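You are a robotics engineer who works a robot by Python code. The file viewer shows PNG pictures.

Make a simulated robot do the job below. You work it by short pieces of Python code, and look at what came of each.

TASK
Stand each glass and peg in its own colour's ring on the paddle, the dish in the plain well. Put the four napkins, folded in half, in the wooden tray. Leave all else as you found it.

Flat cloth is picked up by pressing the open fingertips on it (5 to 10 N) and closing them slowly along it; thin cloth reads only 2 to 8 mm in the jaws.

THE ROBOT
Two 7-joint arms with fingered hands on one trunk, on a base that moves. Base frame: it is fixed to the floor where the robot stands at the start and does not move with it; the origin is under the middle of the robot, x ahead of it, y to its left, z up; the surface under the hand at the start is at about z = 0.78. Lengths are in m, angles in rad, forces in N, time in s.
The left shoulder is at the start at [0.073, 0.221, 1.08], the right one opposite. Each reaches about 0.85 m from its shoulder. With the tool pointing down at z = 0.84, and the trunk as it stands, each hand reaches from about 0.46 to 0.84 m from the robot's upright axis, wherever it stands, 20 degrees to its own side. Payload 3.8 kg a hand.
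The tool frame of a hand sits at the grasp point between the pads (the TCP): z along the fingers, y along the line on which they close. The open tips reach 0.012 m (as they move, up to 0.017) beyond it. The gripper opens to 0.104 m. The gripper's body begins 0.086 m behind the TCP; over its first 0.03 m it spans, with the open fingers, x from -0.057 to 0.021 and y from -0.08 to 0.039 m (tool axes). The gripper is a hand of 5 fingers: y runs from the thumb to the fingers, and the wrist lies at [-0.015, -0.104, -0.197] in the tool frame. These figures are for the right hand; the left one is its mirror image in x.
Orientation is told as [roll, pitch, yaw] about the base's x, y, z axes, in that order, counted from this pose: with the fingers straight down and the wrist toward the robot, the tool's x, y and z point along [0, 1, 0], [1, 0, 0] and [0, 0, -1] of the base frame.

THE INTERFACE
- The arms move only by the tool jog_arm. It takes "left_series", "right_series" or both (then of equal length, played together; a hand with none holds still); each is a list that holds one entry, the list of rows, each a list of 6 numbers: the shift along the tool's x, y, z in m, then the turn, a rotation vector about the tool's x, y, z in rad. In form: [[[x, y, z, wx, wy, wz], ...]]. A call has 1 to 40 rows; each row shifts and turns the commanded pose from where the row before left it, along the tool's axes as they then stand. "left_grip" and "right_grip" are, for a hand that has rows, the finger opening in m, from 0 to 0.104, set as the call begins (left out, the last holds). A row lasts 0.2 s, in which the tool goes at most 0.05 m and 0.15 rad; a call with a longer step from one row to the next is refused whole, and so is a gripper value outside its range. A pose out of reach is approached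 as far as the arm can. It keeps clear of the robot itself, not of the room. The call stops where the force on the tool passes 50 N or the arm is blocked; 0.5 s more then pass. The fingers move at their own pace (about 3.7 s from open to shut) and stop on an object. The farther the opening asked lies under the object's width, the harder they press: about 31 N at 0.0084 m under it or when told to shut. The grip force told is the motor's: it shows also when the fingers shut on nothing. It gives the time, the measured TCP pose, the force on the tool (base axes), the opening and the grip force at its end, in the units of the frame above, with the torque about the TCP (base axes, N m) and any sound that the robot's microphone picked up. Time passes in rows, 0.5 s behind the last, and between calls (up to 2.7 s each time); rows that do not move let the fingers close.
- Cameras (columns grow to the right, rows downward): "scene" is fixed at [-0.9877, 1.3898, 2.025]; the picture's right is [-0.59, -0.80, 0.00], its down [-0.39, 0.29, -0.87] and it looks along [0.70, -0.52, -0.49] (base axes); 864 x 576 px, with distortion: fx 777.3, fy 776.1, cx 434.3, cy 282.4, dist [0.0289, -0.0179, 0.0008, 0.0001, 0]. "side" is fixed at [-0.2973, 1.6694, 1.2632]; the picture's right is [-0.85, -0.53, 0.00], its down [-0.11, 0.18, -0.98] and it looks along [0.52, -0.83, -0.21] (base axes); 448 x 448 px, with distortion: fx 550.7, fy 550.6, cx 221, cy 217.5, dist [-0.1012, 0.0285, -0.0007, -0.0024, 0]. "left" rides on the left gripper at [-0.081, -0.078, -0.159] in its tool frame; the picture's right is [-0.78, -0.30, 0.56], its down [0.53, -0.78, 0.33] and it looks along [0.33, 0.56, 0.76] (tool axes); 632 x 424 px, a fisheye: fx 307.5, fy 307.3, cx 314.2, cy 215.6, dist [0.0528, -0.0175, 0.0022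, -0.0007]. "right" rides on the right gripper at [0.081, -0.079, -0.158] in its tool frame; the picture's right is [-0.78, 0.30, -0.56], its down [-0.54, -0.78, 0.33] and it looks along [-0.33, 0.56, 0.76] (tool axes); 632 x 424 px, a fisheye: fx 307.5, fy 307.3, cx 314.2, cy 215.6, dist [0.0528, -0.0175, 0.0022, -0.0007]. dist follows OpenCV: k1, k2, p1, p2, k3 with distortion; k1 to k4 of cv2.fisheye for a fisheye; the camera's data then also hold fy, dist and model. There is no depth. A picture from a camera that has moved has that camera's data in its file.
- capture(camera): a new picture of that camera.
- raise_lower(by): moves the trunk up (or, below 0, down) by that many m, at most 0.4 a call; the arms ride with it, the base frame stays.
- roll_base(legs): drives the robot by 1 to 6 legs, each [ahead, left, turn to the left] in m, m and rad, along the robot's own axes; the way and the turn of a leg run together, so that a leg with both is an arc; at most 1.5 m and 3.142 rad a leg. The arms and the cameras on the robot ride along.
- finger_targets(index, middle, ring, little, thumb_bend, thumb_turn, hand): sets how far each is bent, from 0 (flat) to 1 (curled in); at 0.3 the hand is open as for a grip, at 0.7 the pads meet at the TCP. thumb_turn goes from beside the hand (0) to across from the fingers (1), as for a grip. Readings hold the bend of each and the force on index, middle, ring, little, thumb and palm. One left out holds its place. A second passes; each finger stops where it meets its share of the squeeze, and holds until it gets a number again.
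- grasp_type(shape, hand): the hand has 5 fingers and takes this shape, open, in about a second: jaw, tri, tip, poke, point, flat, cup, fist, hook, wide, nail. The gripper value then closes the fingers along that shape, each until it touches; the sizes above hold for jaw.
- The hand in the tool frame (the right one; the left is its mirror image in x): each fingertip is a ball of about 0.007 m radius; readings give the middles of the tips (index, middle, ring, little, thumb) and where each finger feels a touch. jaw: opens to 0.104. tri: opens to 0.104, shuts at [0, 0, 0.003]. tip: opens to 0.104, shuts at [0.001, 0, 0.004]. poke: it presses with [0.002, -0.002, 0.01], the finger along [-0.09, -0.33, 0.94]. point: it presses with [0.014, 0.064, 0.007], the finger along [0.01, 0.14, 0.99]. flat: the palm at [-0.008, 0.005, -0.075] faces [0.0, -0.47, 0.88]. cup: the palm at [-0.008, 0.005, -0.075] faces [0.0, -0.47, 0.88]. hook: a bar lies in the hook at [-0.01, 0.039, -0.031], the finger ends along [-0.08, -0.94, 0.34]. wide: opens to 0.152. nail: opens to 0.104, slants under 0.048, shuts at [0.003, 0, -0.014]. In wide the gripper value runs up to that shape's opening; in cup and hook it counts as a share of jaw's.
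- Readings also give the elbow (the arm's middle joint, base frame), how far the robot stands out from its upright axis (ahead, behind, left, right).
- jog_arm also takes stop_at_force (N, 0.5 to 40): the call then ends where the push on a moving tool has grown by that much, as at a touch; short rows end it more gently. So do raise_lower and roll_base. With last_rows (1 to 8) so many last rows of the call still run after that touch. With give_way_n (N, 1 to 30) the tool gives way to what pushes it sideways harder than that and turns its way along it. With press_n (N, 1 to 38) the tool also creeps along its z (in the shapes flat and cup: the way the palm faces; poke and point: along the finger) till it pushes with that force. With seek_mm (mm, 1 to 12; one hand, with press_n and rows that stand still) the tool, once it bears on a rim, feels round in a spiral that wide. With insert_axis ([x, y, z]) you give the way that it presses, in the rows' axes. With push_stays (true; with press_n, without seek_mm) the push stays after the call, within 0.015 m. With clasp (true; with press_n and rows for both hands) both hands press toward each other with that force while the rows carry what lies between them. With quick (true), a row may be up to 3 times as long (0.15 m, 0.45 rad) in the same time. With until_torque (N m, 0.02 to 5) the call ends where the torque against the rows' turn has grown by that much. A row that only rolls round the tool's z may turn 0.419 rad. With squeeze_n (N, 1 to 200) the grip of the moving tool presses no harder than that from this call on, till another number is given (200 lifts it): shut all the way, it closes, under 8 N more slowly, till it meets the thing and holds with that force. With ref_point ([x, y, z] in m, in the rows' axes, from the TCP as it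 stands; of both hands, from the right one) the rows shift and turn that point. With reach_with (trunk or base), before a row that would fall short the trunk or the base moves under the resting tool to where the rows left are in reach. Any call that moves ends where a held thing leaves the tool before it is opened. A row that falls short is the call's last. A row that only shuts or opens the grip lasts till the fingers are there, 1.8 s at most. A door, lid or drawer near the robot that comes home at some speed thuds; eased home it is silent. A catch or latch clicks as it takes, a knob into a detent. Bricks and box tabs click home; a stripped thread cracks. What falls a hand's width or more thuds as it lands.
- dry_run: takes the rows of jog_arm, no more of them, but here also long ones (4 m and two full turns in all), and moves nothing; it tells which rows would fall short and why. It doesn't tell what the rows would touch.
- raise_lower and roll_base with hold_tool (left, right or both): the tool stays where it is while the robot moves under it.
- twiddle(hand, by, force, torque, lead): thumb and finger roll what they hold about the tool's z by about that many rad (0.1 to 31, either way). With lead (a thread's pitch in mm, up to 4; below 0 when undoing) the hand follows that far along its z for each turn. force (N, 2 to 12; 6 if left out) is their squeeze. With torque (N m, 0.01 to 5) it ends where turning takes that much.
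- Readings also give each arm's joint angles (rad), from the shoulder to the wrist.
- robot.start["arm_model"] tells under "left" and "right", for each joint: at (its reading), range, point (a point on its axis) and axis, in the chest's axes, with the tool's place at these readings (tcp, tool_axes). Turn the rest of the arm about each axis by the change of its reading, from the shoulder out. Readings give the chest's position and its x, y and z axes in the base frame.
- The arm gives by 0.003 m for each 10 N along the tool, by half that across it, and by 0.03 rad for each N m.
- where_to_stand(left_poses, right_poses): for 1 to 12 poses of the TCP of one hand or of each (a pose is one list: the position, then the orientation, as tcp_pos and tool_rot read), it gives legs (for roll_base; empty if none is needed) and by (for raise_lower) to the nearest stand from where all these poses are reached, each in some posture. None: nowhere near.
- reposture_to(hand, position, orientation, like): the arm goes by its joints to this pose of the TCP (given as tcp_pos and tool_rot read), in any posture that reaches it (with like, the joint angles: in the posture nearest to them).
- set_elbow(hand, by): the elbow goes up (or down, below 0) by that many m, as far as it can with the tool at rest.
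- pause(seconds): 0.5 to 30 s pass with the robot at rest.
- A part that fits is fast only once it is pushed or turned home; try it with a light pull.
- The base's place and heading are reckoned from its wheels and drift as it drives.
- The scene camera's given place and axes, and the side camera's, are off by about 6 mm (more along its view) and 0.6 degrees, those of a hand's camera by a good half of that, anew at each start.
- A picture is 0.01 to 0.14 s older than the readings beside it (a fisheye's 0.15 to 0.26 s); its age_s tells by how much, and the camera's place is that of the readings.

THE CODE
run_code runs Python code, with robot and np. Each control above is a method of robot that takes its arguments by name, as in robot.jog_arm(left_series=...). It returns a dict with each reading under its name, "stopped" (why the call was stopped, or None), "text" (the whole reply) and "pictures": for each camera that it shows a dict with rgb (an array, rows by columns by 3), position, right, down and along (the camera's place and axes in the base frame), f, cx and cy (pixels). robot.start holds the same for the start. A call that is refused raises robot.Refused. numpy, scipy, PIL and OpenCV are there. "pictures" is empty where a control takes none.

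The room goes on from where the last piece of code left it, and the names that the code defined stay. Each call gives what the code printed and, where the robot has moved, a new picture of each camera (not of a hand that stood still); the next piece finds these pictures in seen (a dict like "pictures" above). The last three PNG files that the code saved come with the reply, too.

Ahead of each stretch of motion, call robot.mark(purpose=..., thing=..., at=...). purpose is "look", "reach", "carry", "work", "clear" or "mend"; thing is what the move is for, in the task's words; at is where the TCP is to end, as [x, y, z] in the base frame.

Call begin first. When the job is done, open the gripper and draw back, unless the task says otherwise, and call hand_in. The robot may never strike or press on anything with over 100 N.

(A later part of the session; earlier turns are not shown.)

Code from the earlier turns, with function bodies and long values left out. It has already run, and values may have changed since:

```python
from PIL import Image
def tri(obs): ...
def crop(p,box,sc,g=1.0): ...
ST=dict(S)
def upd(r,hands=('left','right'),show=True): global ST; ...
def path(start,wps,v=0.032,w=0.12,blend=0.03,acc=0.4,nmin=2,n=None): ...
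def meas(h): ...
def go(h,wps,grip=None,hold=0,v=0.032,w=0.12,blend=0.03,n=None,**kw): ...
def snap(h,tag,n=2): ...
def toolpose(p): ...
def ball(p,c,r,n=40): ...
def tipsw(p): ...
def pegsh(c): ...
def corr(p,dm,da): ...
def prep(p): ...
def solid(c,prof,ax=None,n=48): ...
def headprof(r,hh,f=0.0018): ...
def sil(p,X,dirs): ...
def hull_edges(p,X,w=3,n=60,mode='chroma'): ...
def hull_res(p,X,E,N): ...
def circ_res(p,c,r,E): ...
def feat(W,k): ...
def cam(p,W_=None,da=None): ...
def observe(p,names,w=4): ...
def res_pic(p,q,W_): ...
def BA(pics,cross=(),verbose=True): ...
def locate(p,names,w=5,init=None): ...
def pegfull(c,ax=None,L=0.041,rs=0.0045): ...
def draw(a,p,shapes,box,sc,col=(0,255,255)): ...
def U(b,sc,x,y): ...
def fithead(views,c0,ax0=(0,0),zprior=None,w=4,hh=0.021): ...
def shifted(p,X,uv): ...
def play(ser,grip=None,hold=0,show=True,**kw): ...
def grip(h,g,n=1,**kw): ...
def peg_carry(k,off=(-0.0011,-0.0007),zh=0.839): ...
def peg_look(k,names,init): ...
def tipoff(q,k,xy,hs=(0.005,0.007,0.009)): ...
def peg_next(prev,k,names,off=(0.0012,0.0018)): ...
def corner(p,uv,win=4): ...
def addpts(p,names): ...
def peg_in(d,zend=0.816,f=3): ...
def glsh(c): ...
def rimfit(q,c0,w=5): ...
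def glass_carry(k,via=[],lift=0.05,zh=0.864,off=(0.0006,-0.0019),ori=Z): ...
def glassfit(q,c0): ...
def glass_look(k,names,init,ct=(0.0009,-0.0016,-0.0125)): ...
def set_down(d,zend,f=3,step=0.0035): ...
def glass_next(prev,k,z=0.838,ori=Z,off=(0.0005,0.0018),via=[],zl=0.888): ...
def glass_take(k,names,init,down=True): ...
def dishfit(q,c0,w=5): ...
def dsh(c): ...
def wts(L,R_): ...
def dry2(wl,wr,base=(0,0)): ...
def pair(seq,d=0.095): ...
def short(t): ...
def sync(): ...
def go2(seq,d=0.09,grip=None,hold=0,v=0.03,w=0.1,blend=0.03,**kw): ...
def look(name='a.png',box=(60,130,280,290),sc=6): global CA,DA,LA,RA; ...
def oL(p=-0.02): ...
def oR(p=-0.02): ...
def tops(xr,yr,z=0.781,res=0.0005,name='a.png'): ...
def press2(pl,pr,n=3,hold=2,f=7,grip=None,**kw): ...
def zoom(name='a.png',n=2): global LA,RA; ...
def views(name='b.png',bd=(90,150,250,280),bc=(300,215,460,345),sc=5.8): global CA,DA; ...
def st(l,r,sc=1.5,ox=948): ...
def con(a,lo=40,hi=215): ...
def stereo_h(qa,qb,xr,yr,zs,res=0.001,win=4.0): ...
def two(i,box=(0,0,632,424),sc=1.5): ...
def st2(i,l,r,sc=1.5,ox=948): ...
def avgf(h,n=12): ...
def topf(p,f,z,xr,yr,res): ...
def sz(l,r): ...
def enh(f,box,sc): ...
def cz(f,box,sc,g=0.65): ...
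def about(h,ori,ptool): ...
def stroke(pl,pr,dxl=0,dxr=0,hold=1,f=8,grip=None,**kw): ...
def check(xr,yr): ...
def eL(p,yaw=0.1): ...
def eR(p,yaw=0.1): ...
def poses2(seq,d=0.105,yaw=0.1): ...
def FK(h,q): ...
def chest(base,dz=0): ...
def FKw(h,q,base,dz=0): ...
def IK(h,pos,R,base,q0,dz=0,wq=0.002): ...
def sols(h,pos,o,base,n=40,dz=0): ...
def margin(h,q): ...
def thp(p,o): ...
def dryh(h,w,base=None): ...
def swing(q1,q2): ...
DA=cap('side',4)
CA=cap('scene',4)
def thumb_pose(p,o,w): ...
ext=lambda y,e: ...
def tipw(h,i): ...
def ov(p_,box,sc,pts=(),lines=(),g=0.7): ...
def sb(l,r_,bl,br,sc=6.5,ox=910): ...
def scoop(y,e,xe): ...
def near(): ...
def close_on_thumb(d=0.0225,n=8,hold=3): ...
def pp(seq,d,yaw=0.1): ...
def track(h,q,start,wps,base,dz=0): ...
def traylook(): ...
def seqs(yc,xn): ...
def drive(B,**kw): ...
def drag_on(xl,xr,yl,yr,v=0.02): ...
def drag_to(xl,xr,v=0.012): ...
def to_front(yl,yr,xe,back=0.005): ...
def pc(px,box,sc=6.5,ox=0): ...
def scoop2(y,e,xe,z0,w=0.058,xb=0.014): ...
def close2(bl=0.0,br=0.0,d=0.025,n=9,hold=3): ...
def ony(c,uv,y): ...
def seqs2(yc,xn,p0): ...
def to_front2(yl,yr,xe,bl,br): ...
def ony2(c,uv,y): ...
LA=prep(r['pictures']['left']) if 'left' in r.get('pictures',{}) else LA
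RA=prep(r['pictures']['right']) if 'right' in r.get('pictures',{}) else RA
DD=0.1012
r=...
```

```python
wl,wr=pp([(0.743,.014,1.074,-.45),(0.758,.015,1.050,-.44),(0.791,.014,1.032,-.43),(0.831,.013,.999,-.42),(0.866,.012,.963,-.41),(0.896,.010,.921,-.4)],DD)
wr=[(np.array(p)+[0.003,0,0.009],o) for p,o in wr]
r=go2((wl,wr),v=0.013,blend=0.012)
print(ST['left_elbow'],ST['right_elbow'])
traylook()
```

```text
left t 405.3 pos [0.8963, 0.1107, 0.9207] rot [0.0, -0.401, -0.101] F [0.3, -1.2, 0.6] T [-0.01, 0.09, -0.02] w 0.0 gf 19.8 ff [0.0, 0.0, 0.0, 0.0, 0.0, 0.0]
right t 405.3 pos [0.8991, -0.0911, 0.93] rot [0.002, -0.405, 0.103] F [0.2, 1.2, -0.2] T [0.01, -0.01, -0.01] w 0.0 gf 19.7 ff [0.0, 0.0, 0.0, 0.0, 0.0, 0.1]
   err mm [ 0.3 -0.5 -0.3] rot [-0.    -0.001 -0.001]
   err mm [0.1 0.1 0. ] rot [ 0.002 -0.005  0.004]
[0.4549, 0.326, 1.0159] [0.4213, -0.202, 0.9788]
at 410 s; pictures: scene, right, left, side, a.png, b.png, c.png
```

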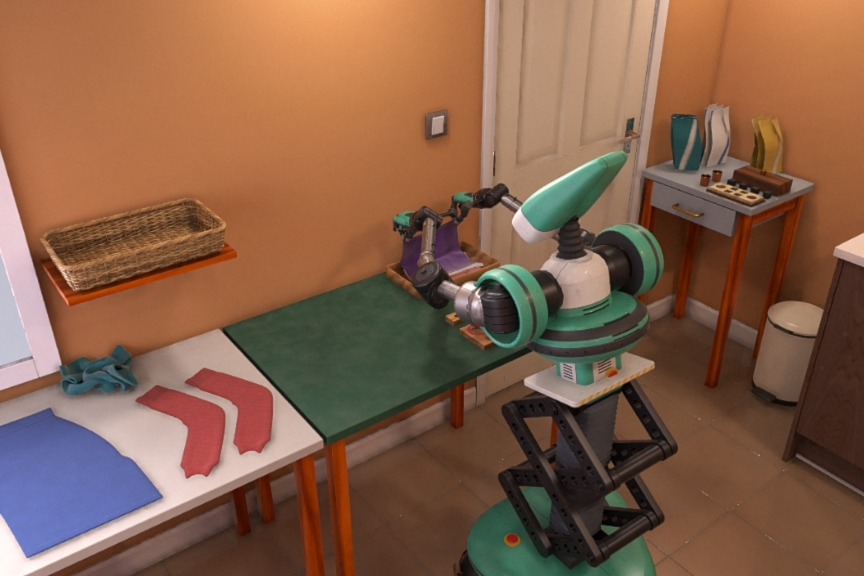

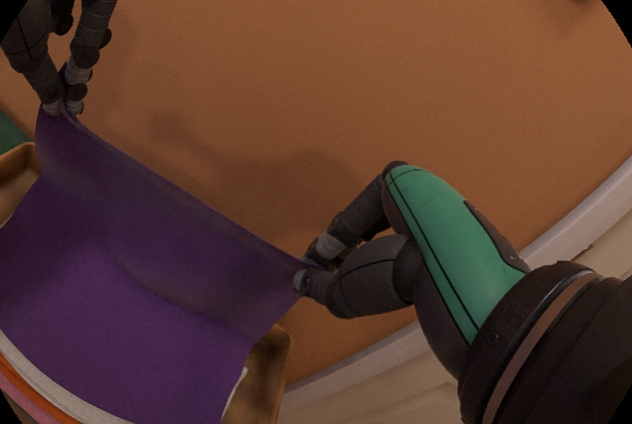

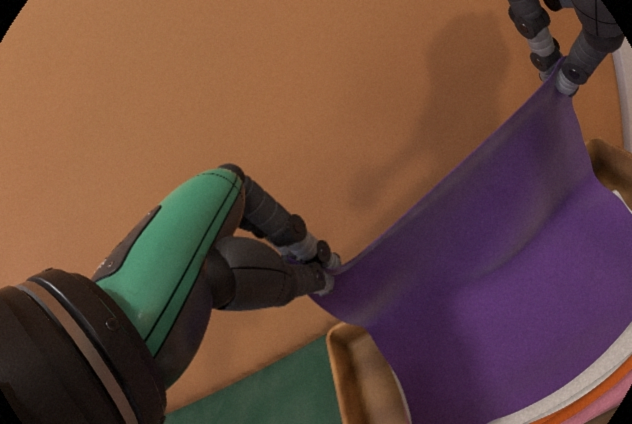

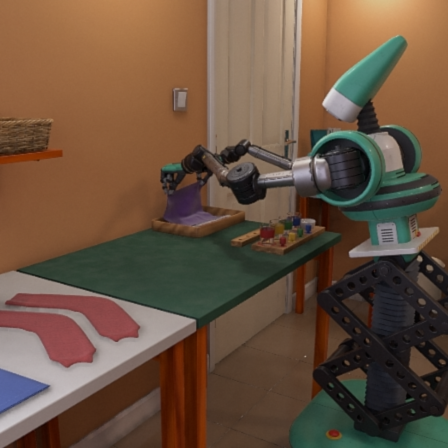

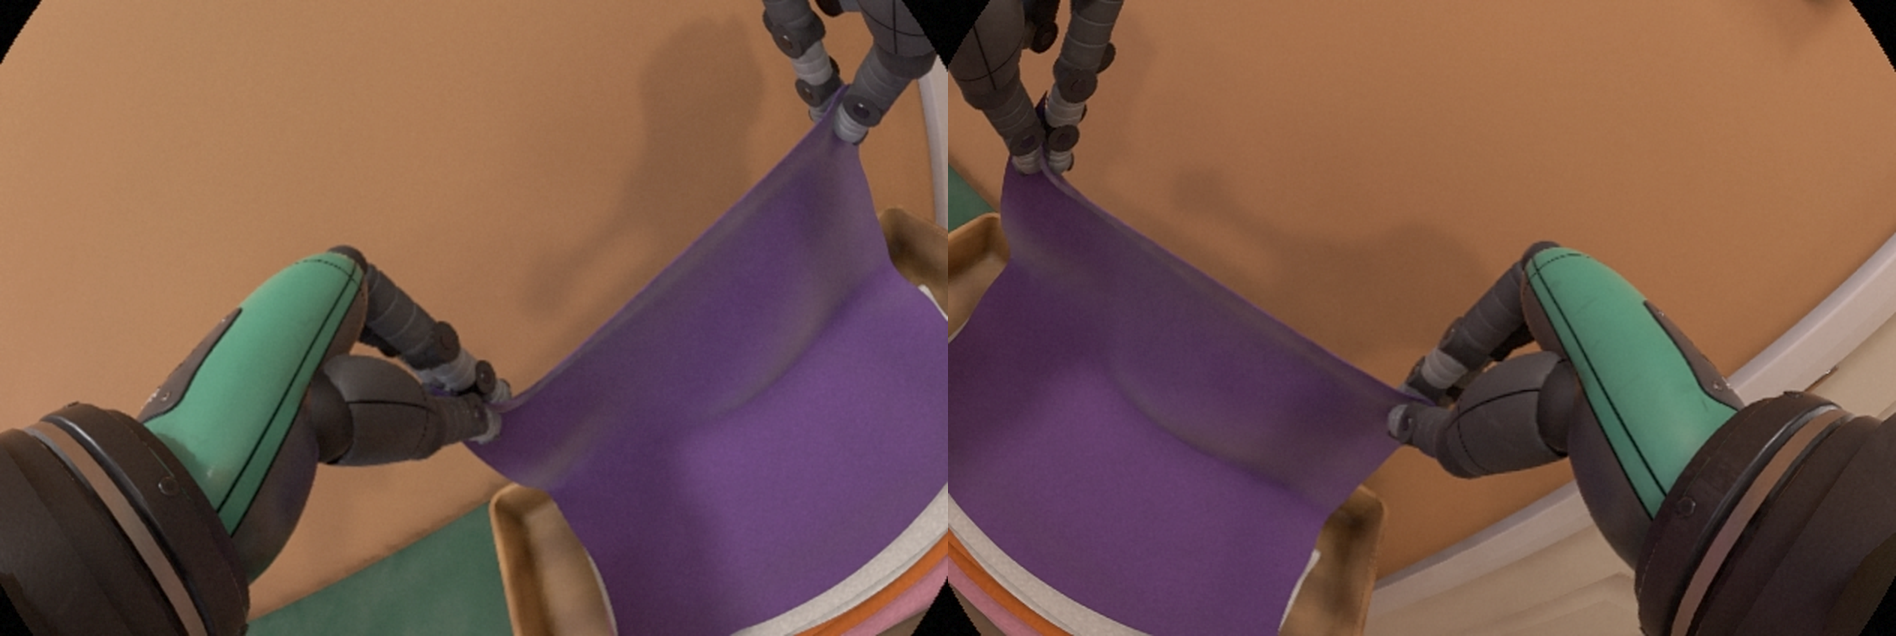

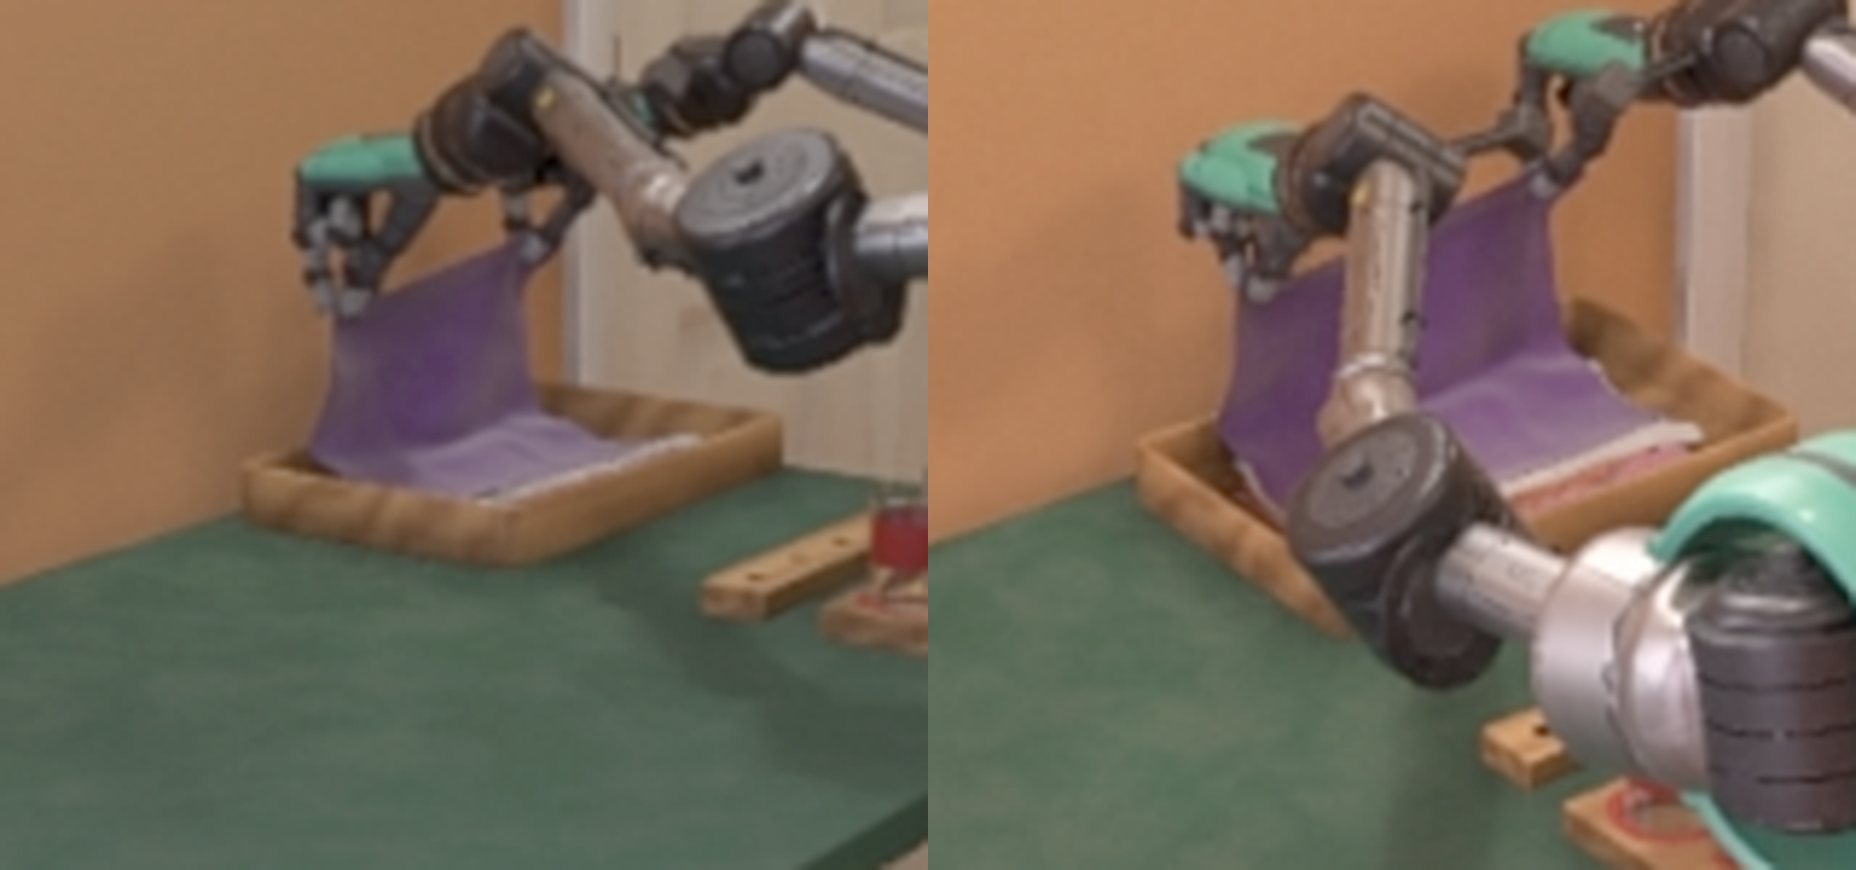

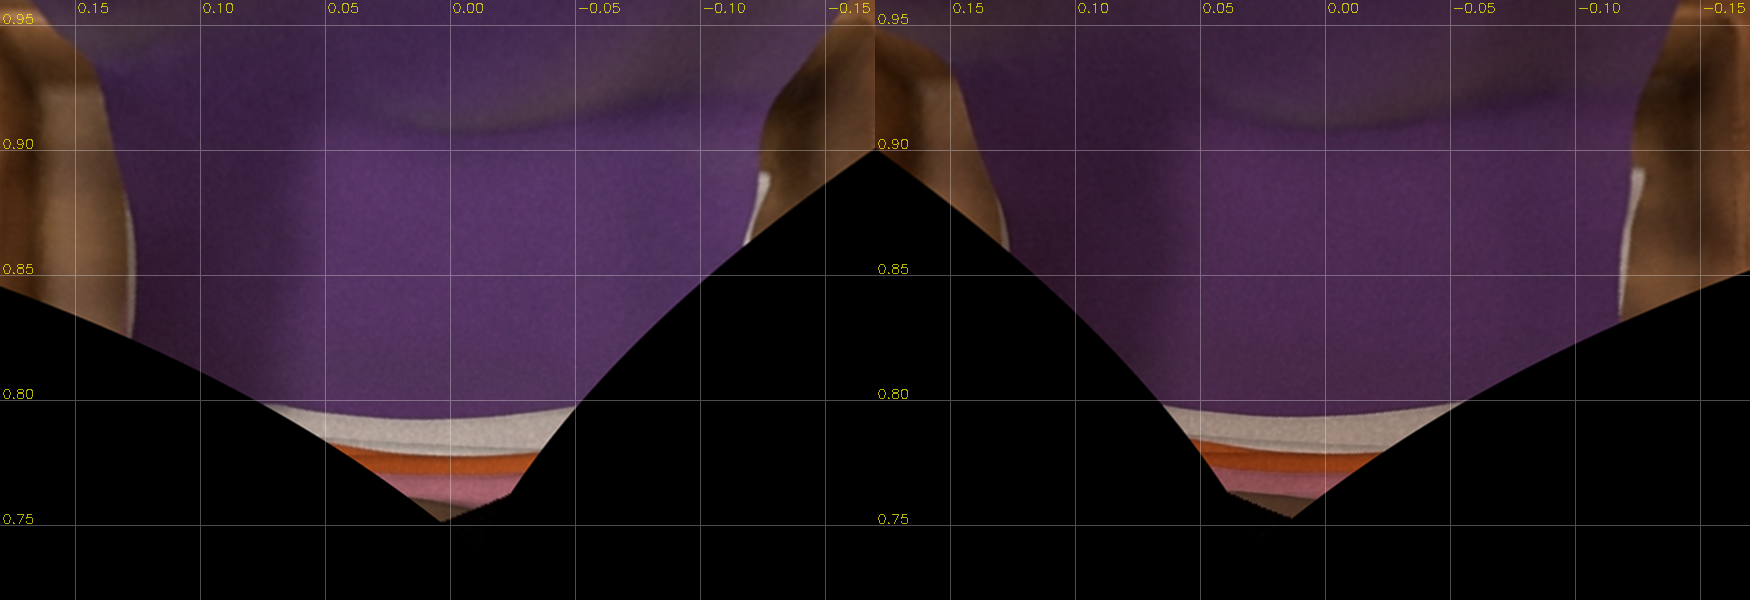

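```python
robot.mark(purpose='work',thing='purple napkin',at=[0.815,0.107,0.83])
wl,wr=pp([(0.870,.008,.892,-.41),(0.845,.006,.864,-.43),(0.826,.005,.843,-.47)],DD)
wr=[(np.array(p)+d,o) for (p,o),d in zip(wr,([0,0,0.008],[-0.003,0,0.006],[-0.005,0,0.003]))]
r=go2((wl,wr),v=0.013,blend=0.012)
print(ST['left_elbow'],ST['right_elbow'])
traylook()
```

```text
left t 413.7 pos [0.8262, 0.1054, 0.8435] rot [0.005, -0.47, -0.103] F [0.6, -1.4, 0.9] T [0.01, 0.16, 0.0] w 0.0 gf 20.0 ff [0.1, 0.1, 0.1, 0.1, 0.0, 0.0]
right t 413.7 pos [0.8211, -0.0967, 0.8456] rot [0.003, -0.468, 0.099] F [0.3, 0.8, -0.4] T [0.04, -0.02, 0.02] w 0.0 gf 20.5 ff [0.1, 0.1, 0.0, 0.0, 0.0, 0.1]
   err mm [ 0.2 -0.8  0.5] rot [ 0.004 -0.    -0.001]
   err mm [ 0.1 -0.5 -0.4] rot [0.002 0.002 0.   ]
[0.4259, 0.3818, 0.9459] [0.345, -0.2541, 0.9019]
at 419 s; pictures: scene, right, left, side, a.png, b.png, c.png
```

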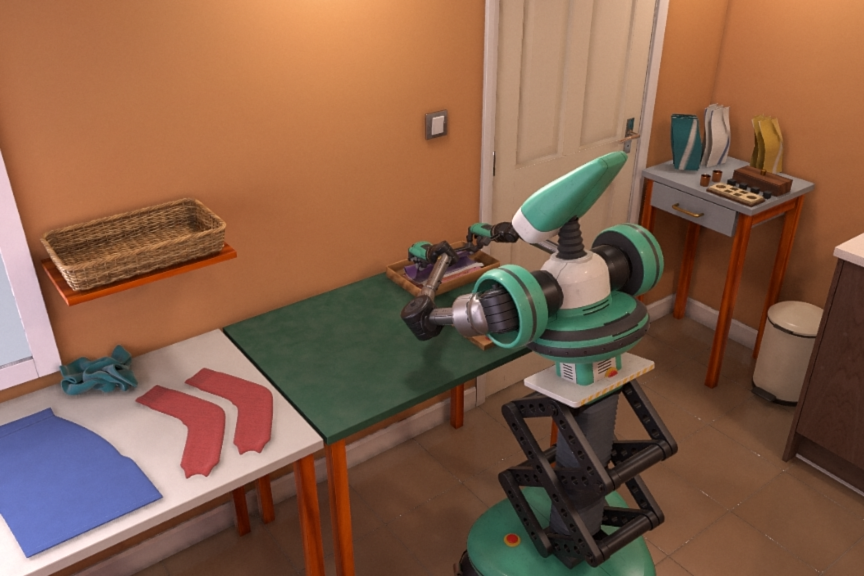

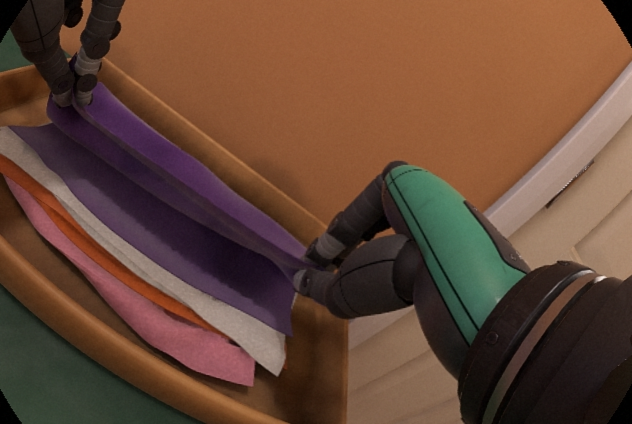

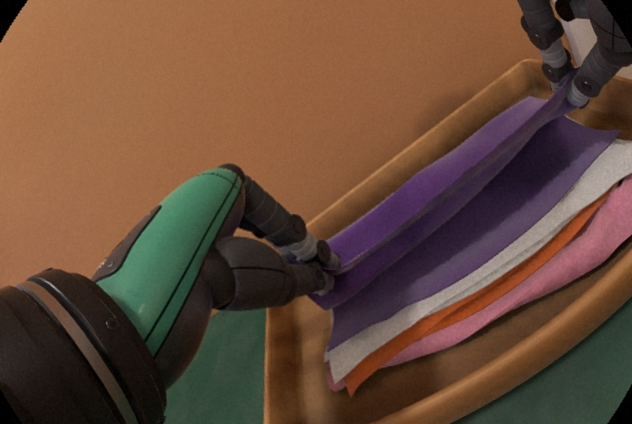

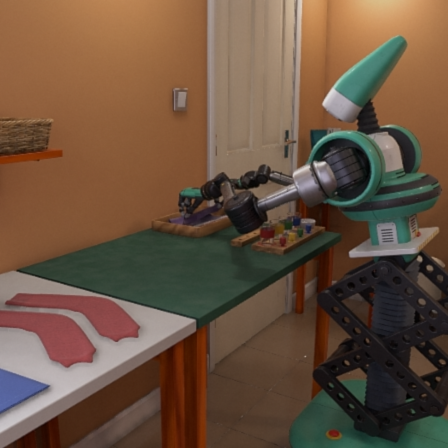

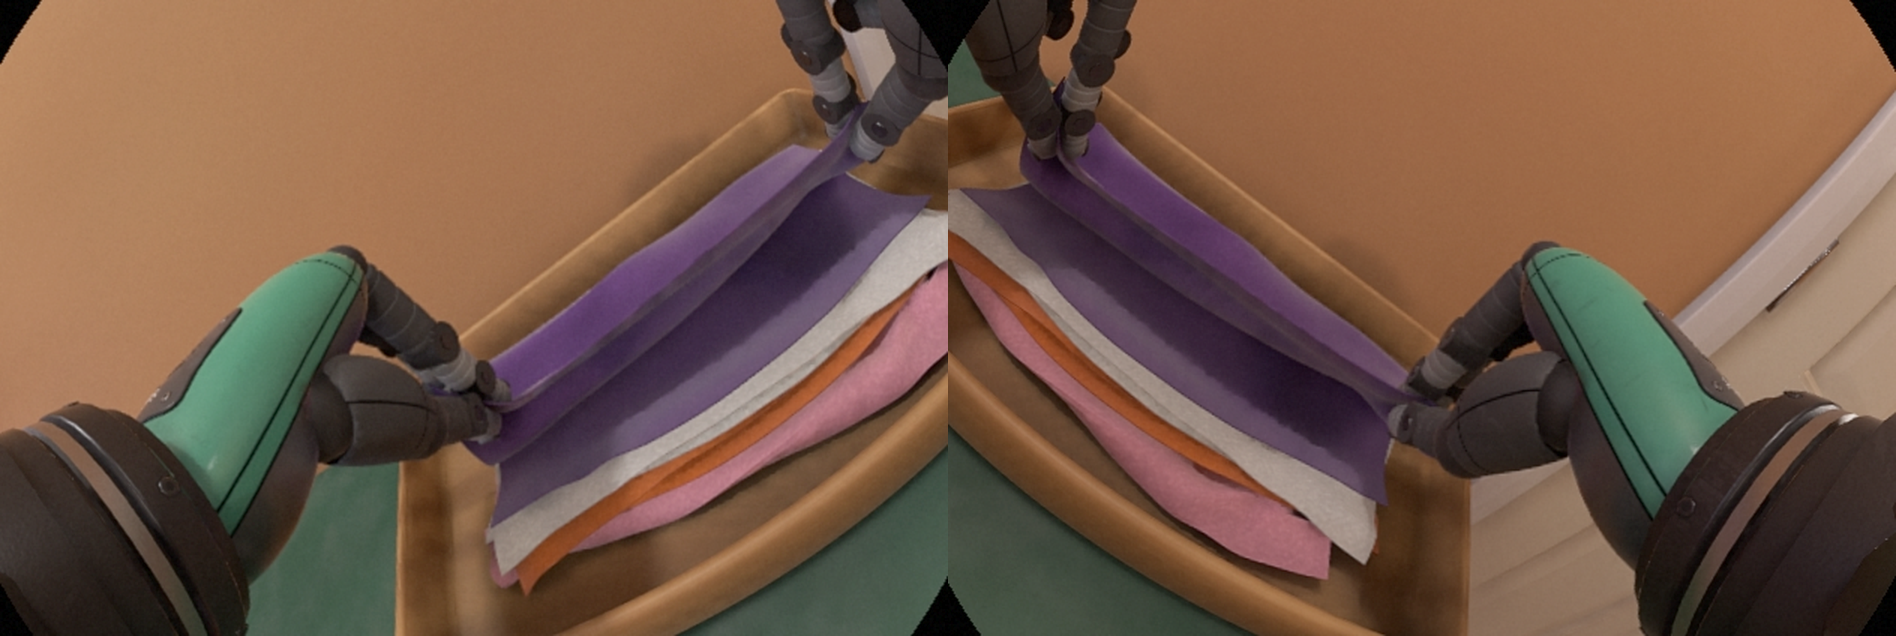

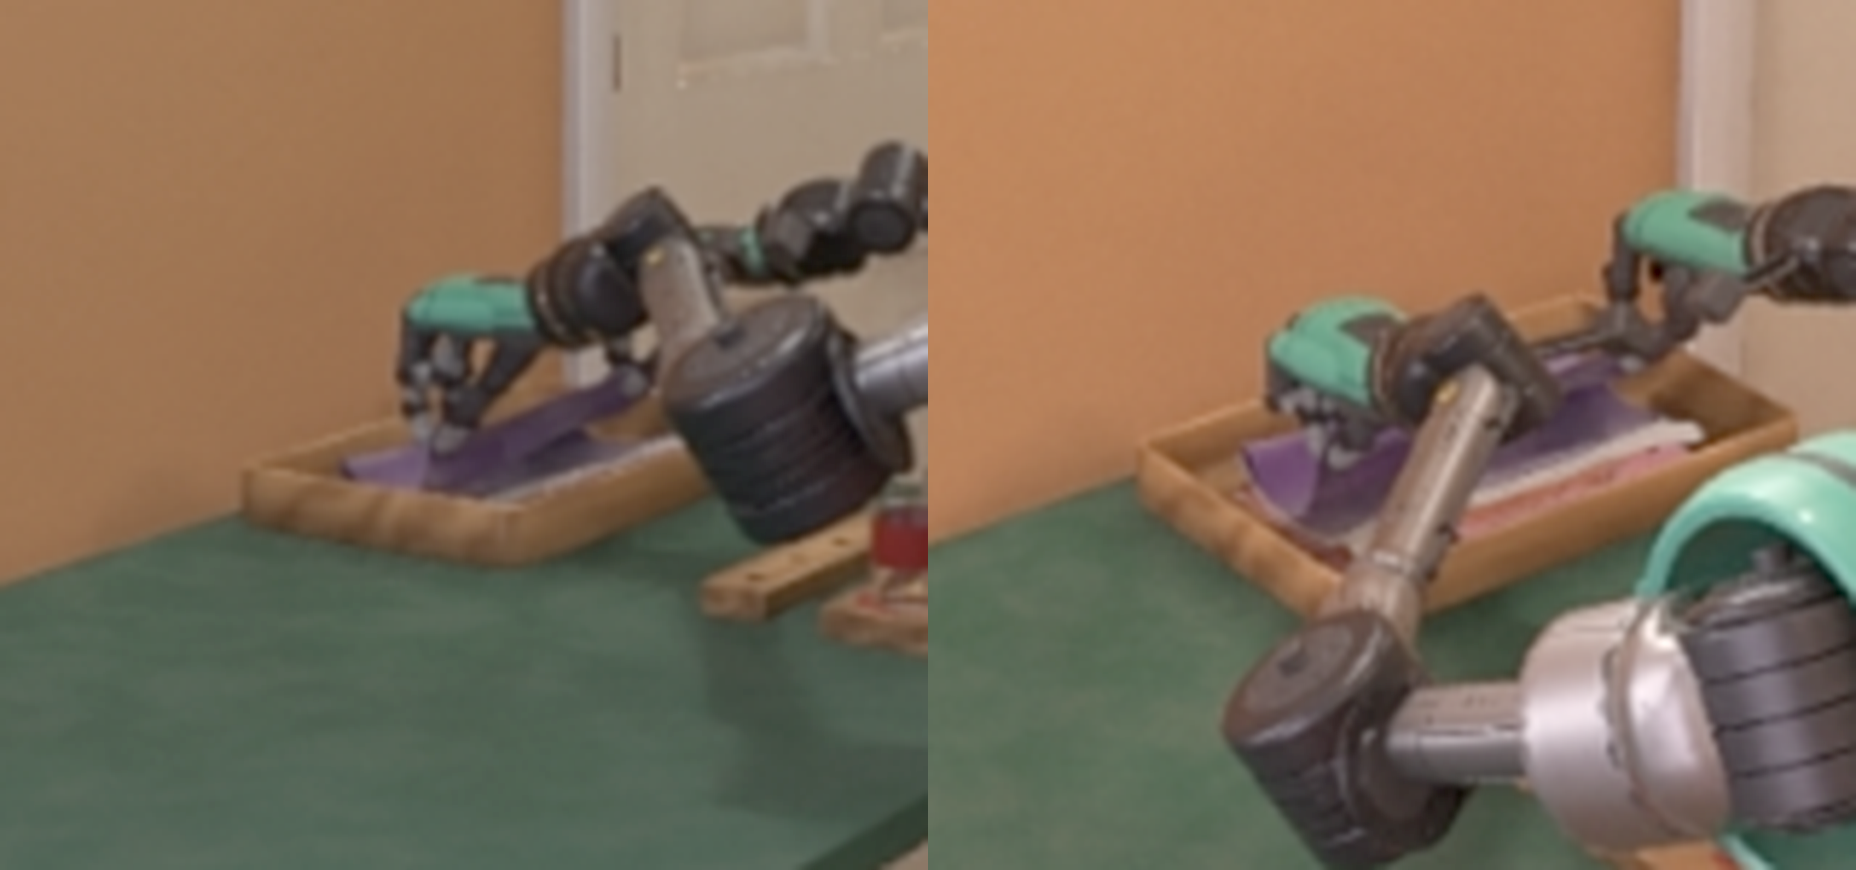

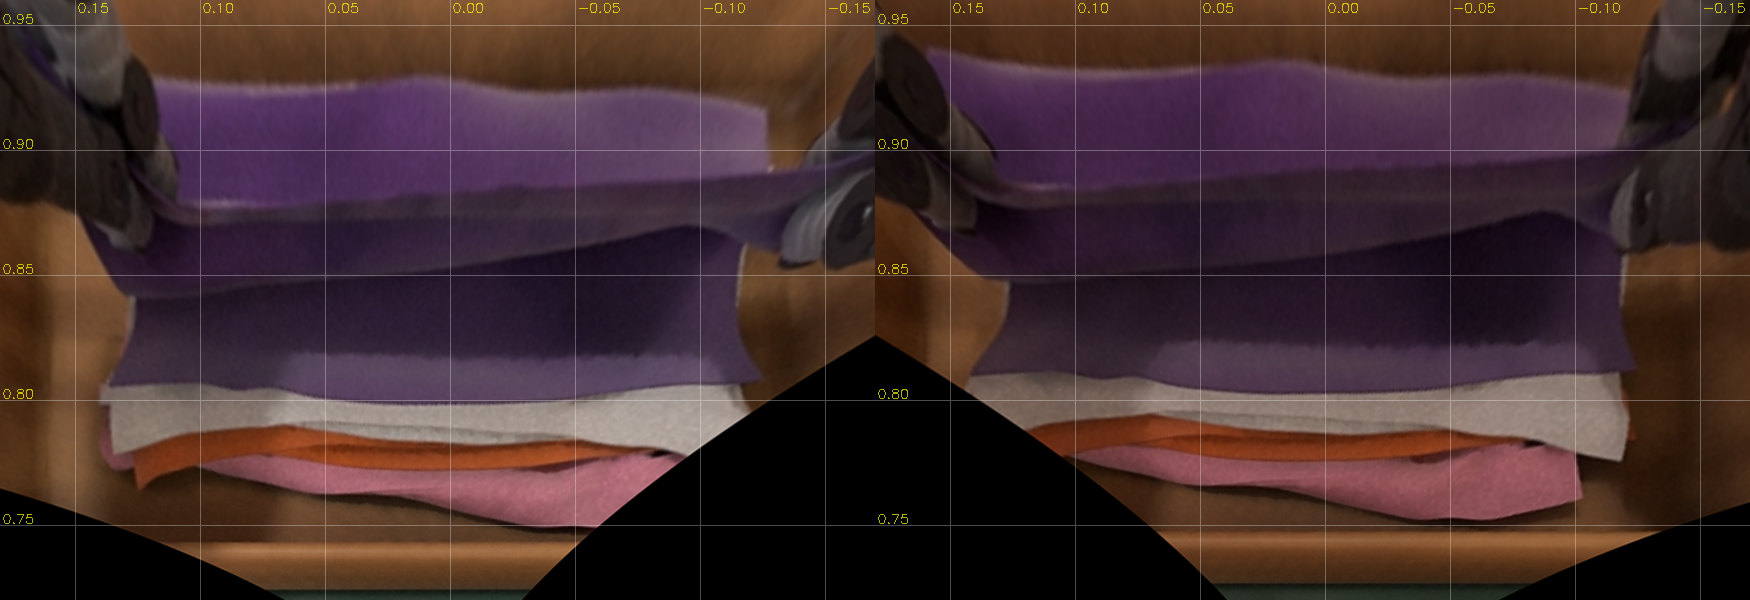

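```python
Image.fromarray(np.hstack([crop(RA,(0,30,130,160),7,0.55),crop(LA,(502,40,632,170),7,0.55)])).save('b.png')
Image.fromarray(np.hstack([crop(LA,(265,225,395,385),6,0.55),crop(RA,(220,215,350,375),6,0.55)])).save('c.png')
Image.fromarray(np.hstack([crop(DA,(160,195,225,240),14,0.6),crop(CA,(390,245,455,290),14,0.6)])).save('a.png')
```

```text
at 419 s; pictures: b.png, c.png, a.png
```

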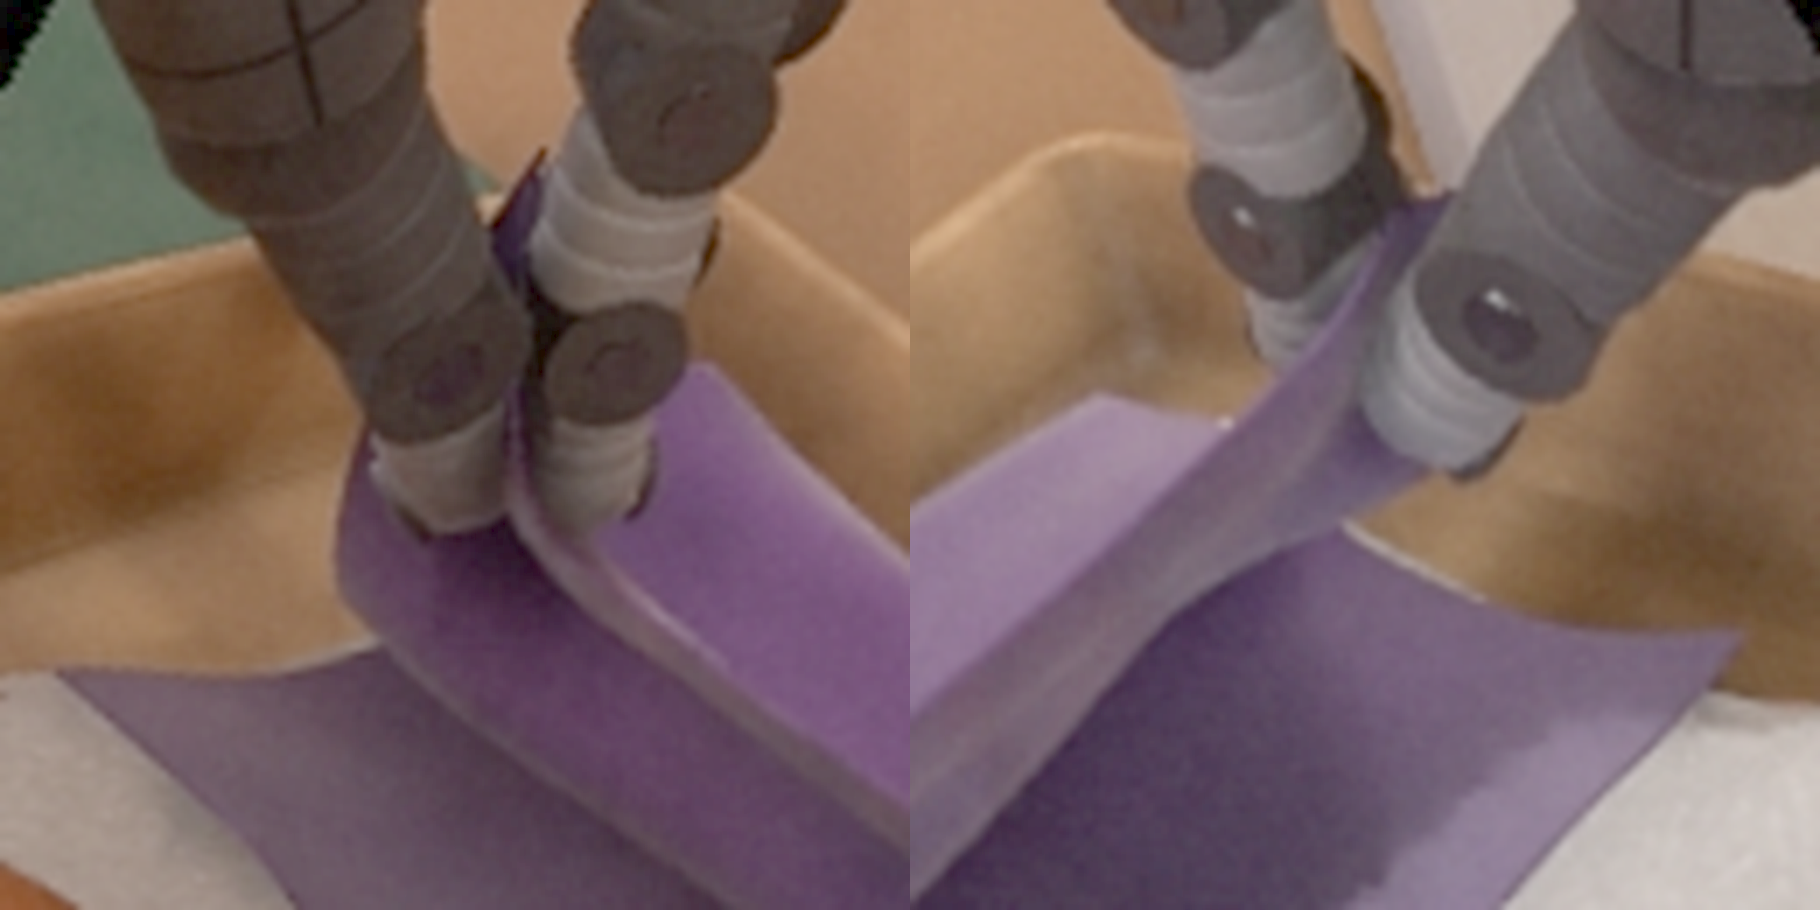

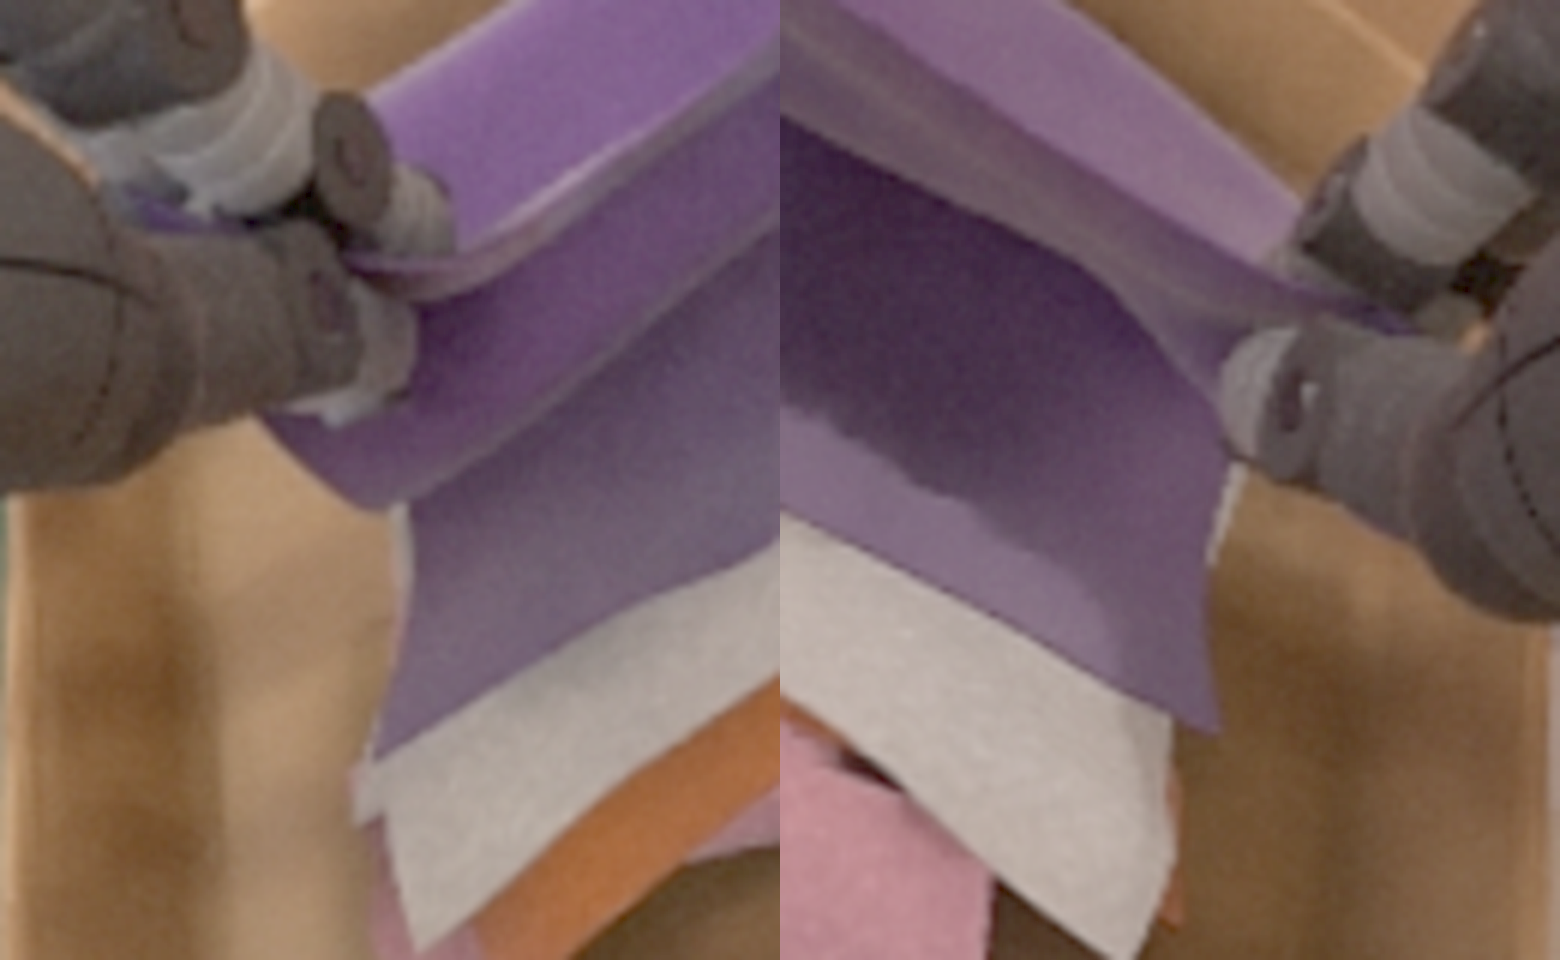

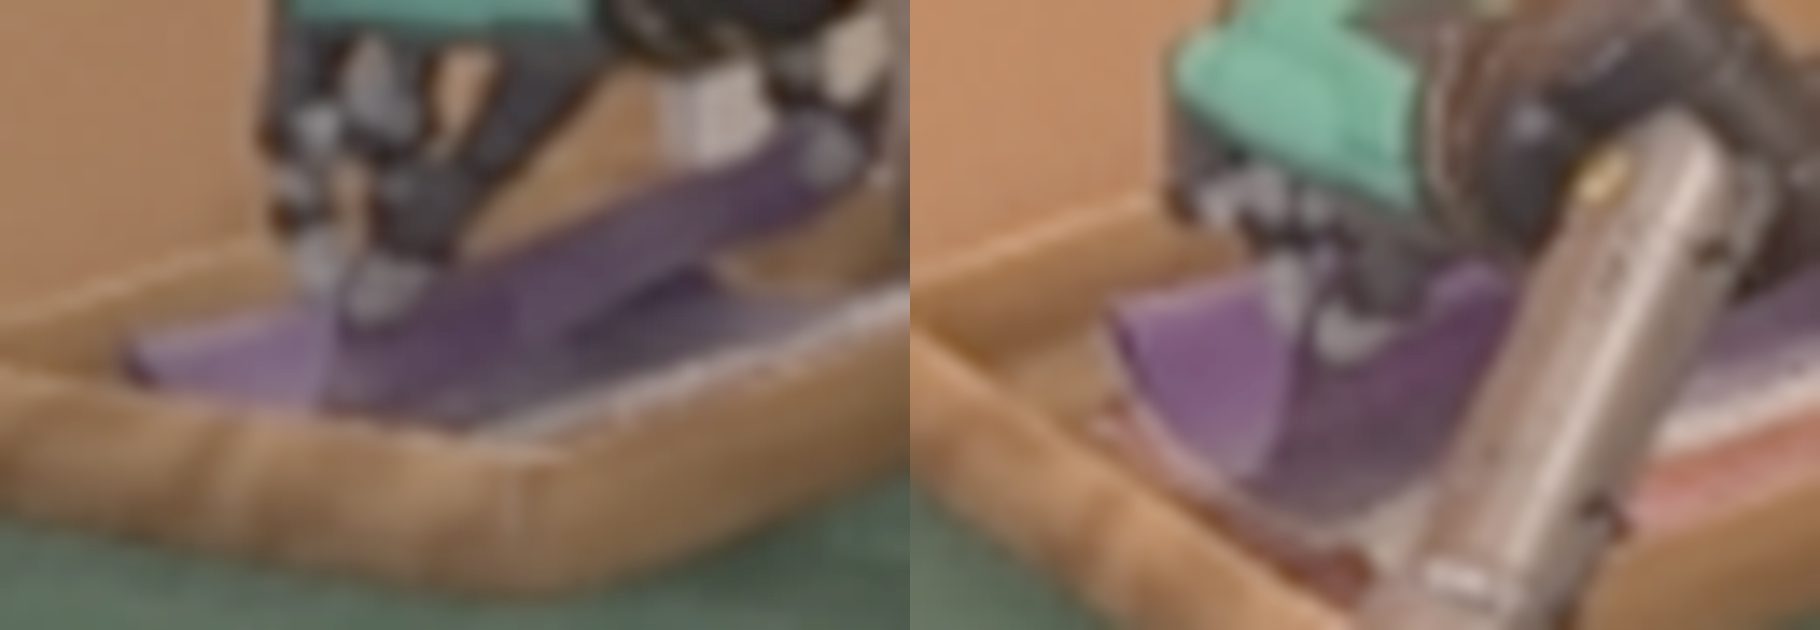

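```python
cR,cL=cam(RA),cam(LA)
bL=lambda p:pc(p,(0,30),7);bR=lambda p:pc(p,(502,40),7,910);cLp=lambda p:pc(p,(265,225),6);cRp=lambda p:pc(p,(220,215),6,780)
print('lower L',tri([(cR,bL((55,668))),(cL,cLp((373,762)))])[0])
print('lower R',tri([(cL,bR((1748,632))),(cR,cRp((1220,737)))])[0])
print('belly L',tri([(cR,bL((350,610))),(cL,cLp((365,508)))]))
print('held L',tri([(cR,bL((545,148))),(cL,cLp((105,190)))]))
for y in (0.125,0.130):
    print('left edge y',y)
    for p in [(55,668),(150,670),(270,675),(380,645),(345,600),(335,550),(370,430),(495,225),(545,148),(705,365)]: print('  ',p,np.round(ony2(cR,bL(p),y),4))
for y in (-0.116,):
    print('right edge y',y)
    for p in [(1748,632),(1600,630),(1480,600),(1340,525),(1435,470),(1450,195),(1225,425),(1100,395)]: print('  ',p,np.round(ony2(cL,bR(p),y),4))
sc=lambda p:pc(p,(390,245),14,910);sd=lambda p:pc(p,(160,195),14)
print('fold L',tri([(cam(CA) if False else CA,sc((1108,305))),(cR,bL((705,365)))]))
for p in [(1108,305),(1150,400),(1240,480),(1275,440),(1300,340),(1320,260)]: print('scene',p,np.round(ony2(CA,sc(p),0.122),4))
print('side',[np.round(ony2(DA,sd(p),0.105),4) for p in [(125,350),(310,405),(330,300)]])
```

```text
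lower L [0.7995 0.1307 0.802 ]
lower R [ 0.8048 -0.1203  0.7983]
belly L (array([0.8472, 0.1332, 0.7911]), [array([-1.1,  1.2]), array([-0.8, -1.4])])
held L (array([0.8383, 0.1175, 0.8592]), [array([-1.3,  1.7]), array([-1.3, -1.7])])
left edge y 0.125
   (55, 668) [0.7962 0.125  0.8084]
   (150, 670) [0.8096 0.125  0.803 ]
   (270, 675) [0.8283 0.125  0.7954]
   (380, 645) [0.8459 0.125  0.7931]
   (345, 600) [0.8379 0.125  0.802 ]
   (335, 550) [0.8342 0.125  0.8097]
   (370, 430) [0.8347 0.125  0.8245]
   (495, 225) [0.8442 0.125  0.8471]
   (545, 148) [0.8476 0.125  0.8556]
   (705, 365) [0.8916 0.125  0.821 ]
left edge y 0.13
   (55, 668) [0.8003 0.13   0.8037]
   (150, 670) [0.8141 0.13   0.7981]
   (270, 675) [0.8334 0.13   0.7902]
   (380, 645) [0.8516 0.13   0.7879]
   (345, 600) [0.8433 0.13   0.797 ]
   (335, 550) [0.8395 0.13   0.805 ]
   (370, 430) [0.84   0.13   0.8203]
   (495, 225) [0.8498 0.13   0.8436]
   (545, 148) [0.8533 0.13   0.8524]
   (705, 365) [0.8988 0.13   0.8166]
right edge y -0.116
   (1748, 632) [ 0.8002 -0.116   0.8013]
   (1600, 630) [ 0.8213 -0.116   0.7933]
   (1480, 600) [ 0.8395 -0.116   0.7904]
   (1340, 525) [ 0.8609 -0.116   0.7935]
   (1435, 470) [ 0.8417 -0.116   0.8067]
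   (1450, 195) [ 0.8278 -0.116   0.8421]
   (1225, 425) [ 0.8769 -0.116   0.8031]
   (1100, 395) [ 0.9009 -0.116   0.8017]
fold L (array([0.8918, 0.1246, 0.8224]), [array([0.1, 0.4]), array([ 1. , -1.2])])
scene (1108, 305) [0.8964 0.122  0.8211]
scene (1150, 400) [0.8796 0.122  0.8029]
scene (1240, 480) [0.8428 0.122  0.7976]
scene (1275, 440) [0.8283 0.122  0.8147]
scene (1300, 340) [0.8178 0.122  0.8455]
scene (1320, 260) [0.8094 0.122  0.8698]
side [array([0.9187, 0.105 , 0.8235]), array([0.8588, 0.105 , 0.8161]), array([0.8519, 0.105 , 0.8446])]
at 419 s; pictures: none, as the robot has not moved
```

```python
r=go2(([(np.array([0.814,0.1065,0.828]),eL(-0.52))],[(np.array([0.814,-0.0962,0.828]),eR(-0.52))]),v=0.01)
robot.mark(purpose='clear',thing='purple napkin',at=[0.78,0.14,0.92])
r=play({'left':[],'right':[]},0.022,4)
r=go2(([(np.array([0.802,0.134,0.830]),eL(-0.52)),(np.array([0.786,0.139,0.850]),eL(-0.5)),(np.array([0.775,0.135,0.92]),eL(-0.45))],
       [(np.array([0.802,-0.122,0.830]),eR(-0.52)),(np.array([0.786,-0.127,0.850]),eR(-0.5)),(np.array([0.775,-0.123,0.92]),eR(-0.45))]),v=0.012,blend=0.008)
traylook()
```

```text
left t 423.0 pos [0.8137, 0.1057, 0.8282] rot [-0.002, -0.518, -0.101] F [0.0, -0.9, 0.6] T [0.01, 0.08, -0.01] w 0.0 gf 20.4 ff [0.0, 0.0, 0.0, 0.1, 0.0, 0.1]
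right t 423.0 pos [0.8147, -0.0964, 0.8279] rot [0.004, -0.518, 0.096] F [0.5, 0.4, 0.1] T [0.04, 0.07, 0.06] w 0.0 gf 19.9 ff [0.1, 0.1, 0.0, 0.0, 0.1, 0.0]
   err mm [-0.3 -0.8  0.2] rot [-0.002  0.002 -0.002]
   err mm [ 0.7 -0.2 -0.1] rot [ 0.003  0.002 -0.002]
left t 425.0 pos [0.8142, 0.1059, 0.8278] rot [-0.002, -0.518, -0.1] F [0.2, 0.1, 0.3] T [-0.01, 0.06, -0.02] w 0.0223 gf 0.0 ff [0.1, 0.0, 0.0, 0.0, 0.1, 0.0]
right t 425.0 pos [0.8147, -0.0965, 0.8279] rot [0.005, -0.518, 0.096] F [0.3, -0.7, 0.0] T [0.07, 0.02, 0.09] w 0.0232 gf 0.0 ff [0.0, 0.0, 0.0, 0.1, 0.0, 0.0]
   err mm [ 0.2 -0.6 -0.2] rot [-0.002  0.002 -0.001]
   err mm [ 0.7 -0.3 -0.1] rot [ 0.004  0.002 -0.002]
left t 428.0 pos [0.7749, 0.135, 0.92] rot [0.002, -0.454, -0.1] F [0.2, 0.1, 0.1] T [-0.01, 0.03, -0.02] w 0.0223 gf 0.0 ff [0.0, 0.1, 0.1, 0.1, 0.0, 0.0]
right t 428.0 pos [0.7754, -0.123, 0.9204] rot [0.004, -0.448, 0.096] F [0.4, -0.2, -0.6] T [0.04, -0.05, 0.03] w 0.0229 gf 0.1 ff [0.0, 0.1, 0.1, 0.0, 0.1, 0.1]
   err mm [-0.1  0.   0. ] rot [ 0.001 -0.004  0.001]
   err mm [ 0.4 -0.   0.4] rot [ 0.003  0.002 -0.002]
at 428 s; pictures: scene, right, left, side, a.png, b.png, c.png
```

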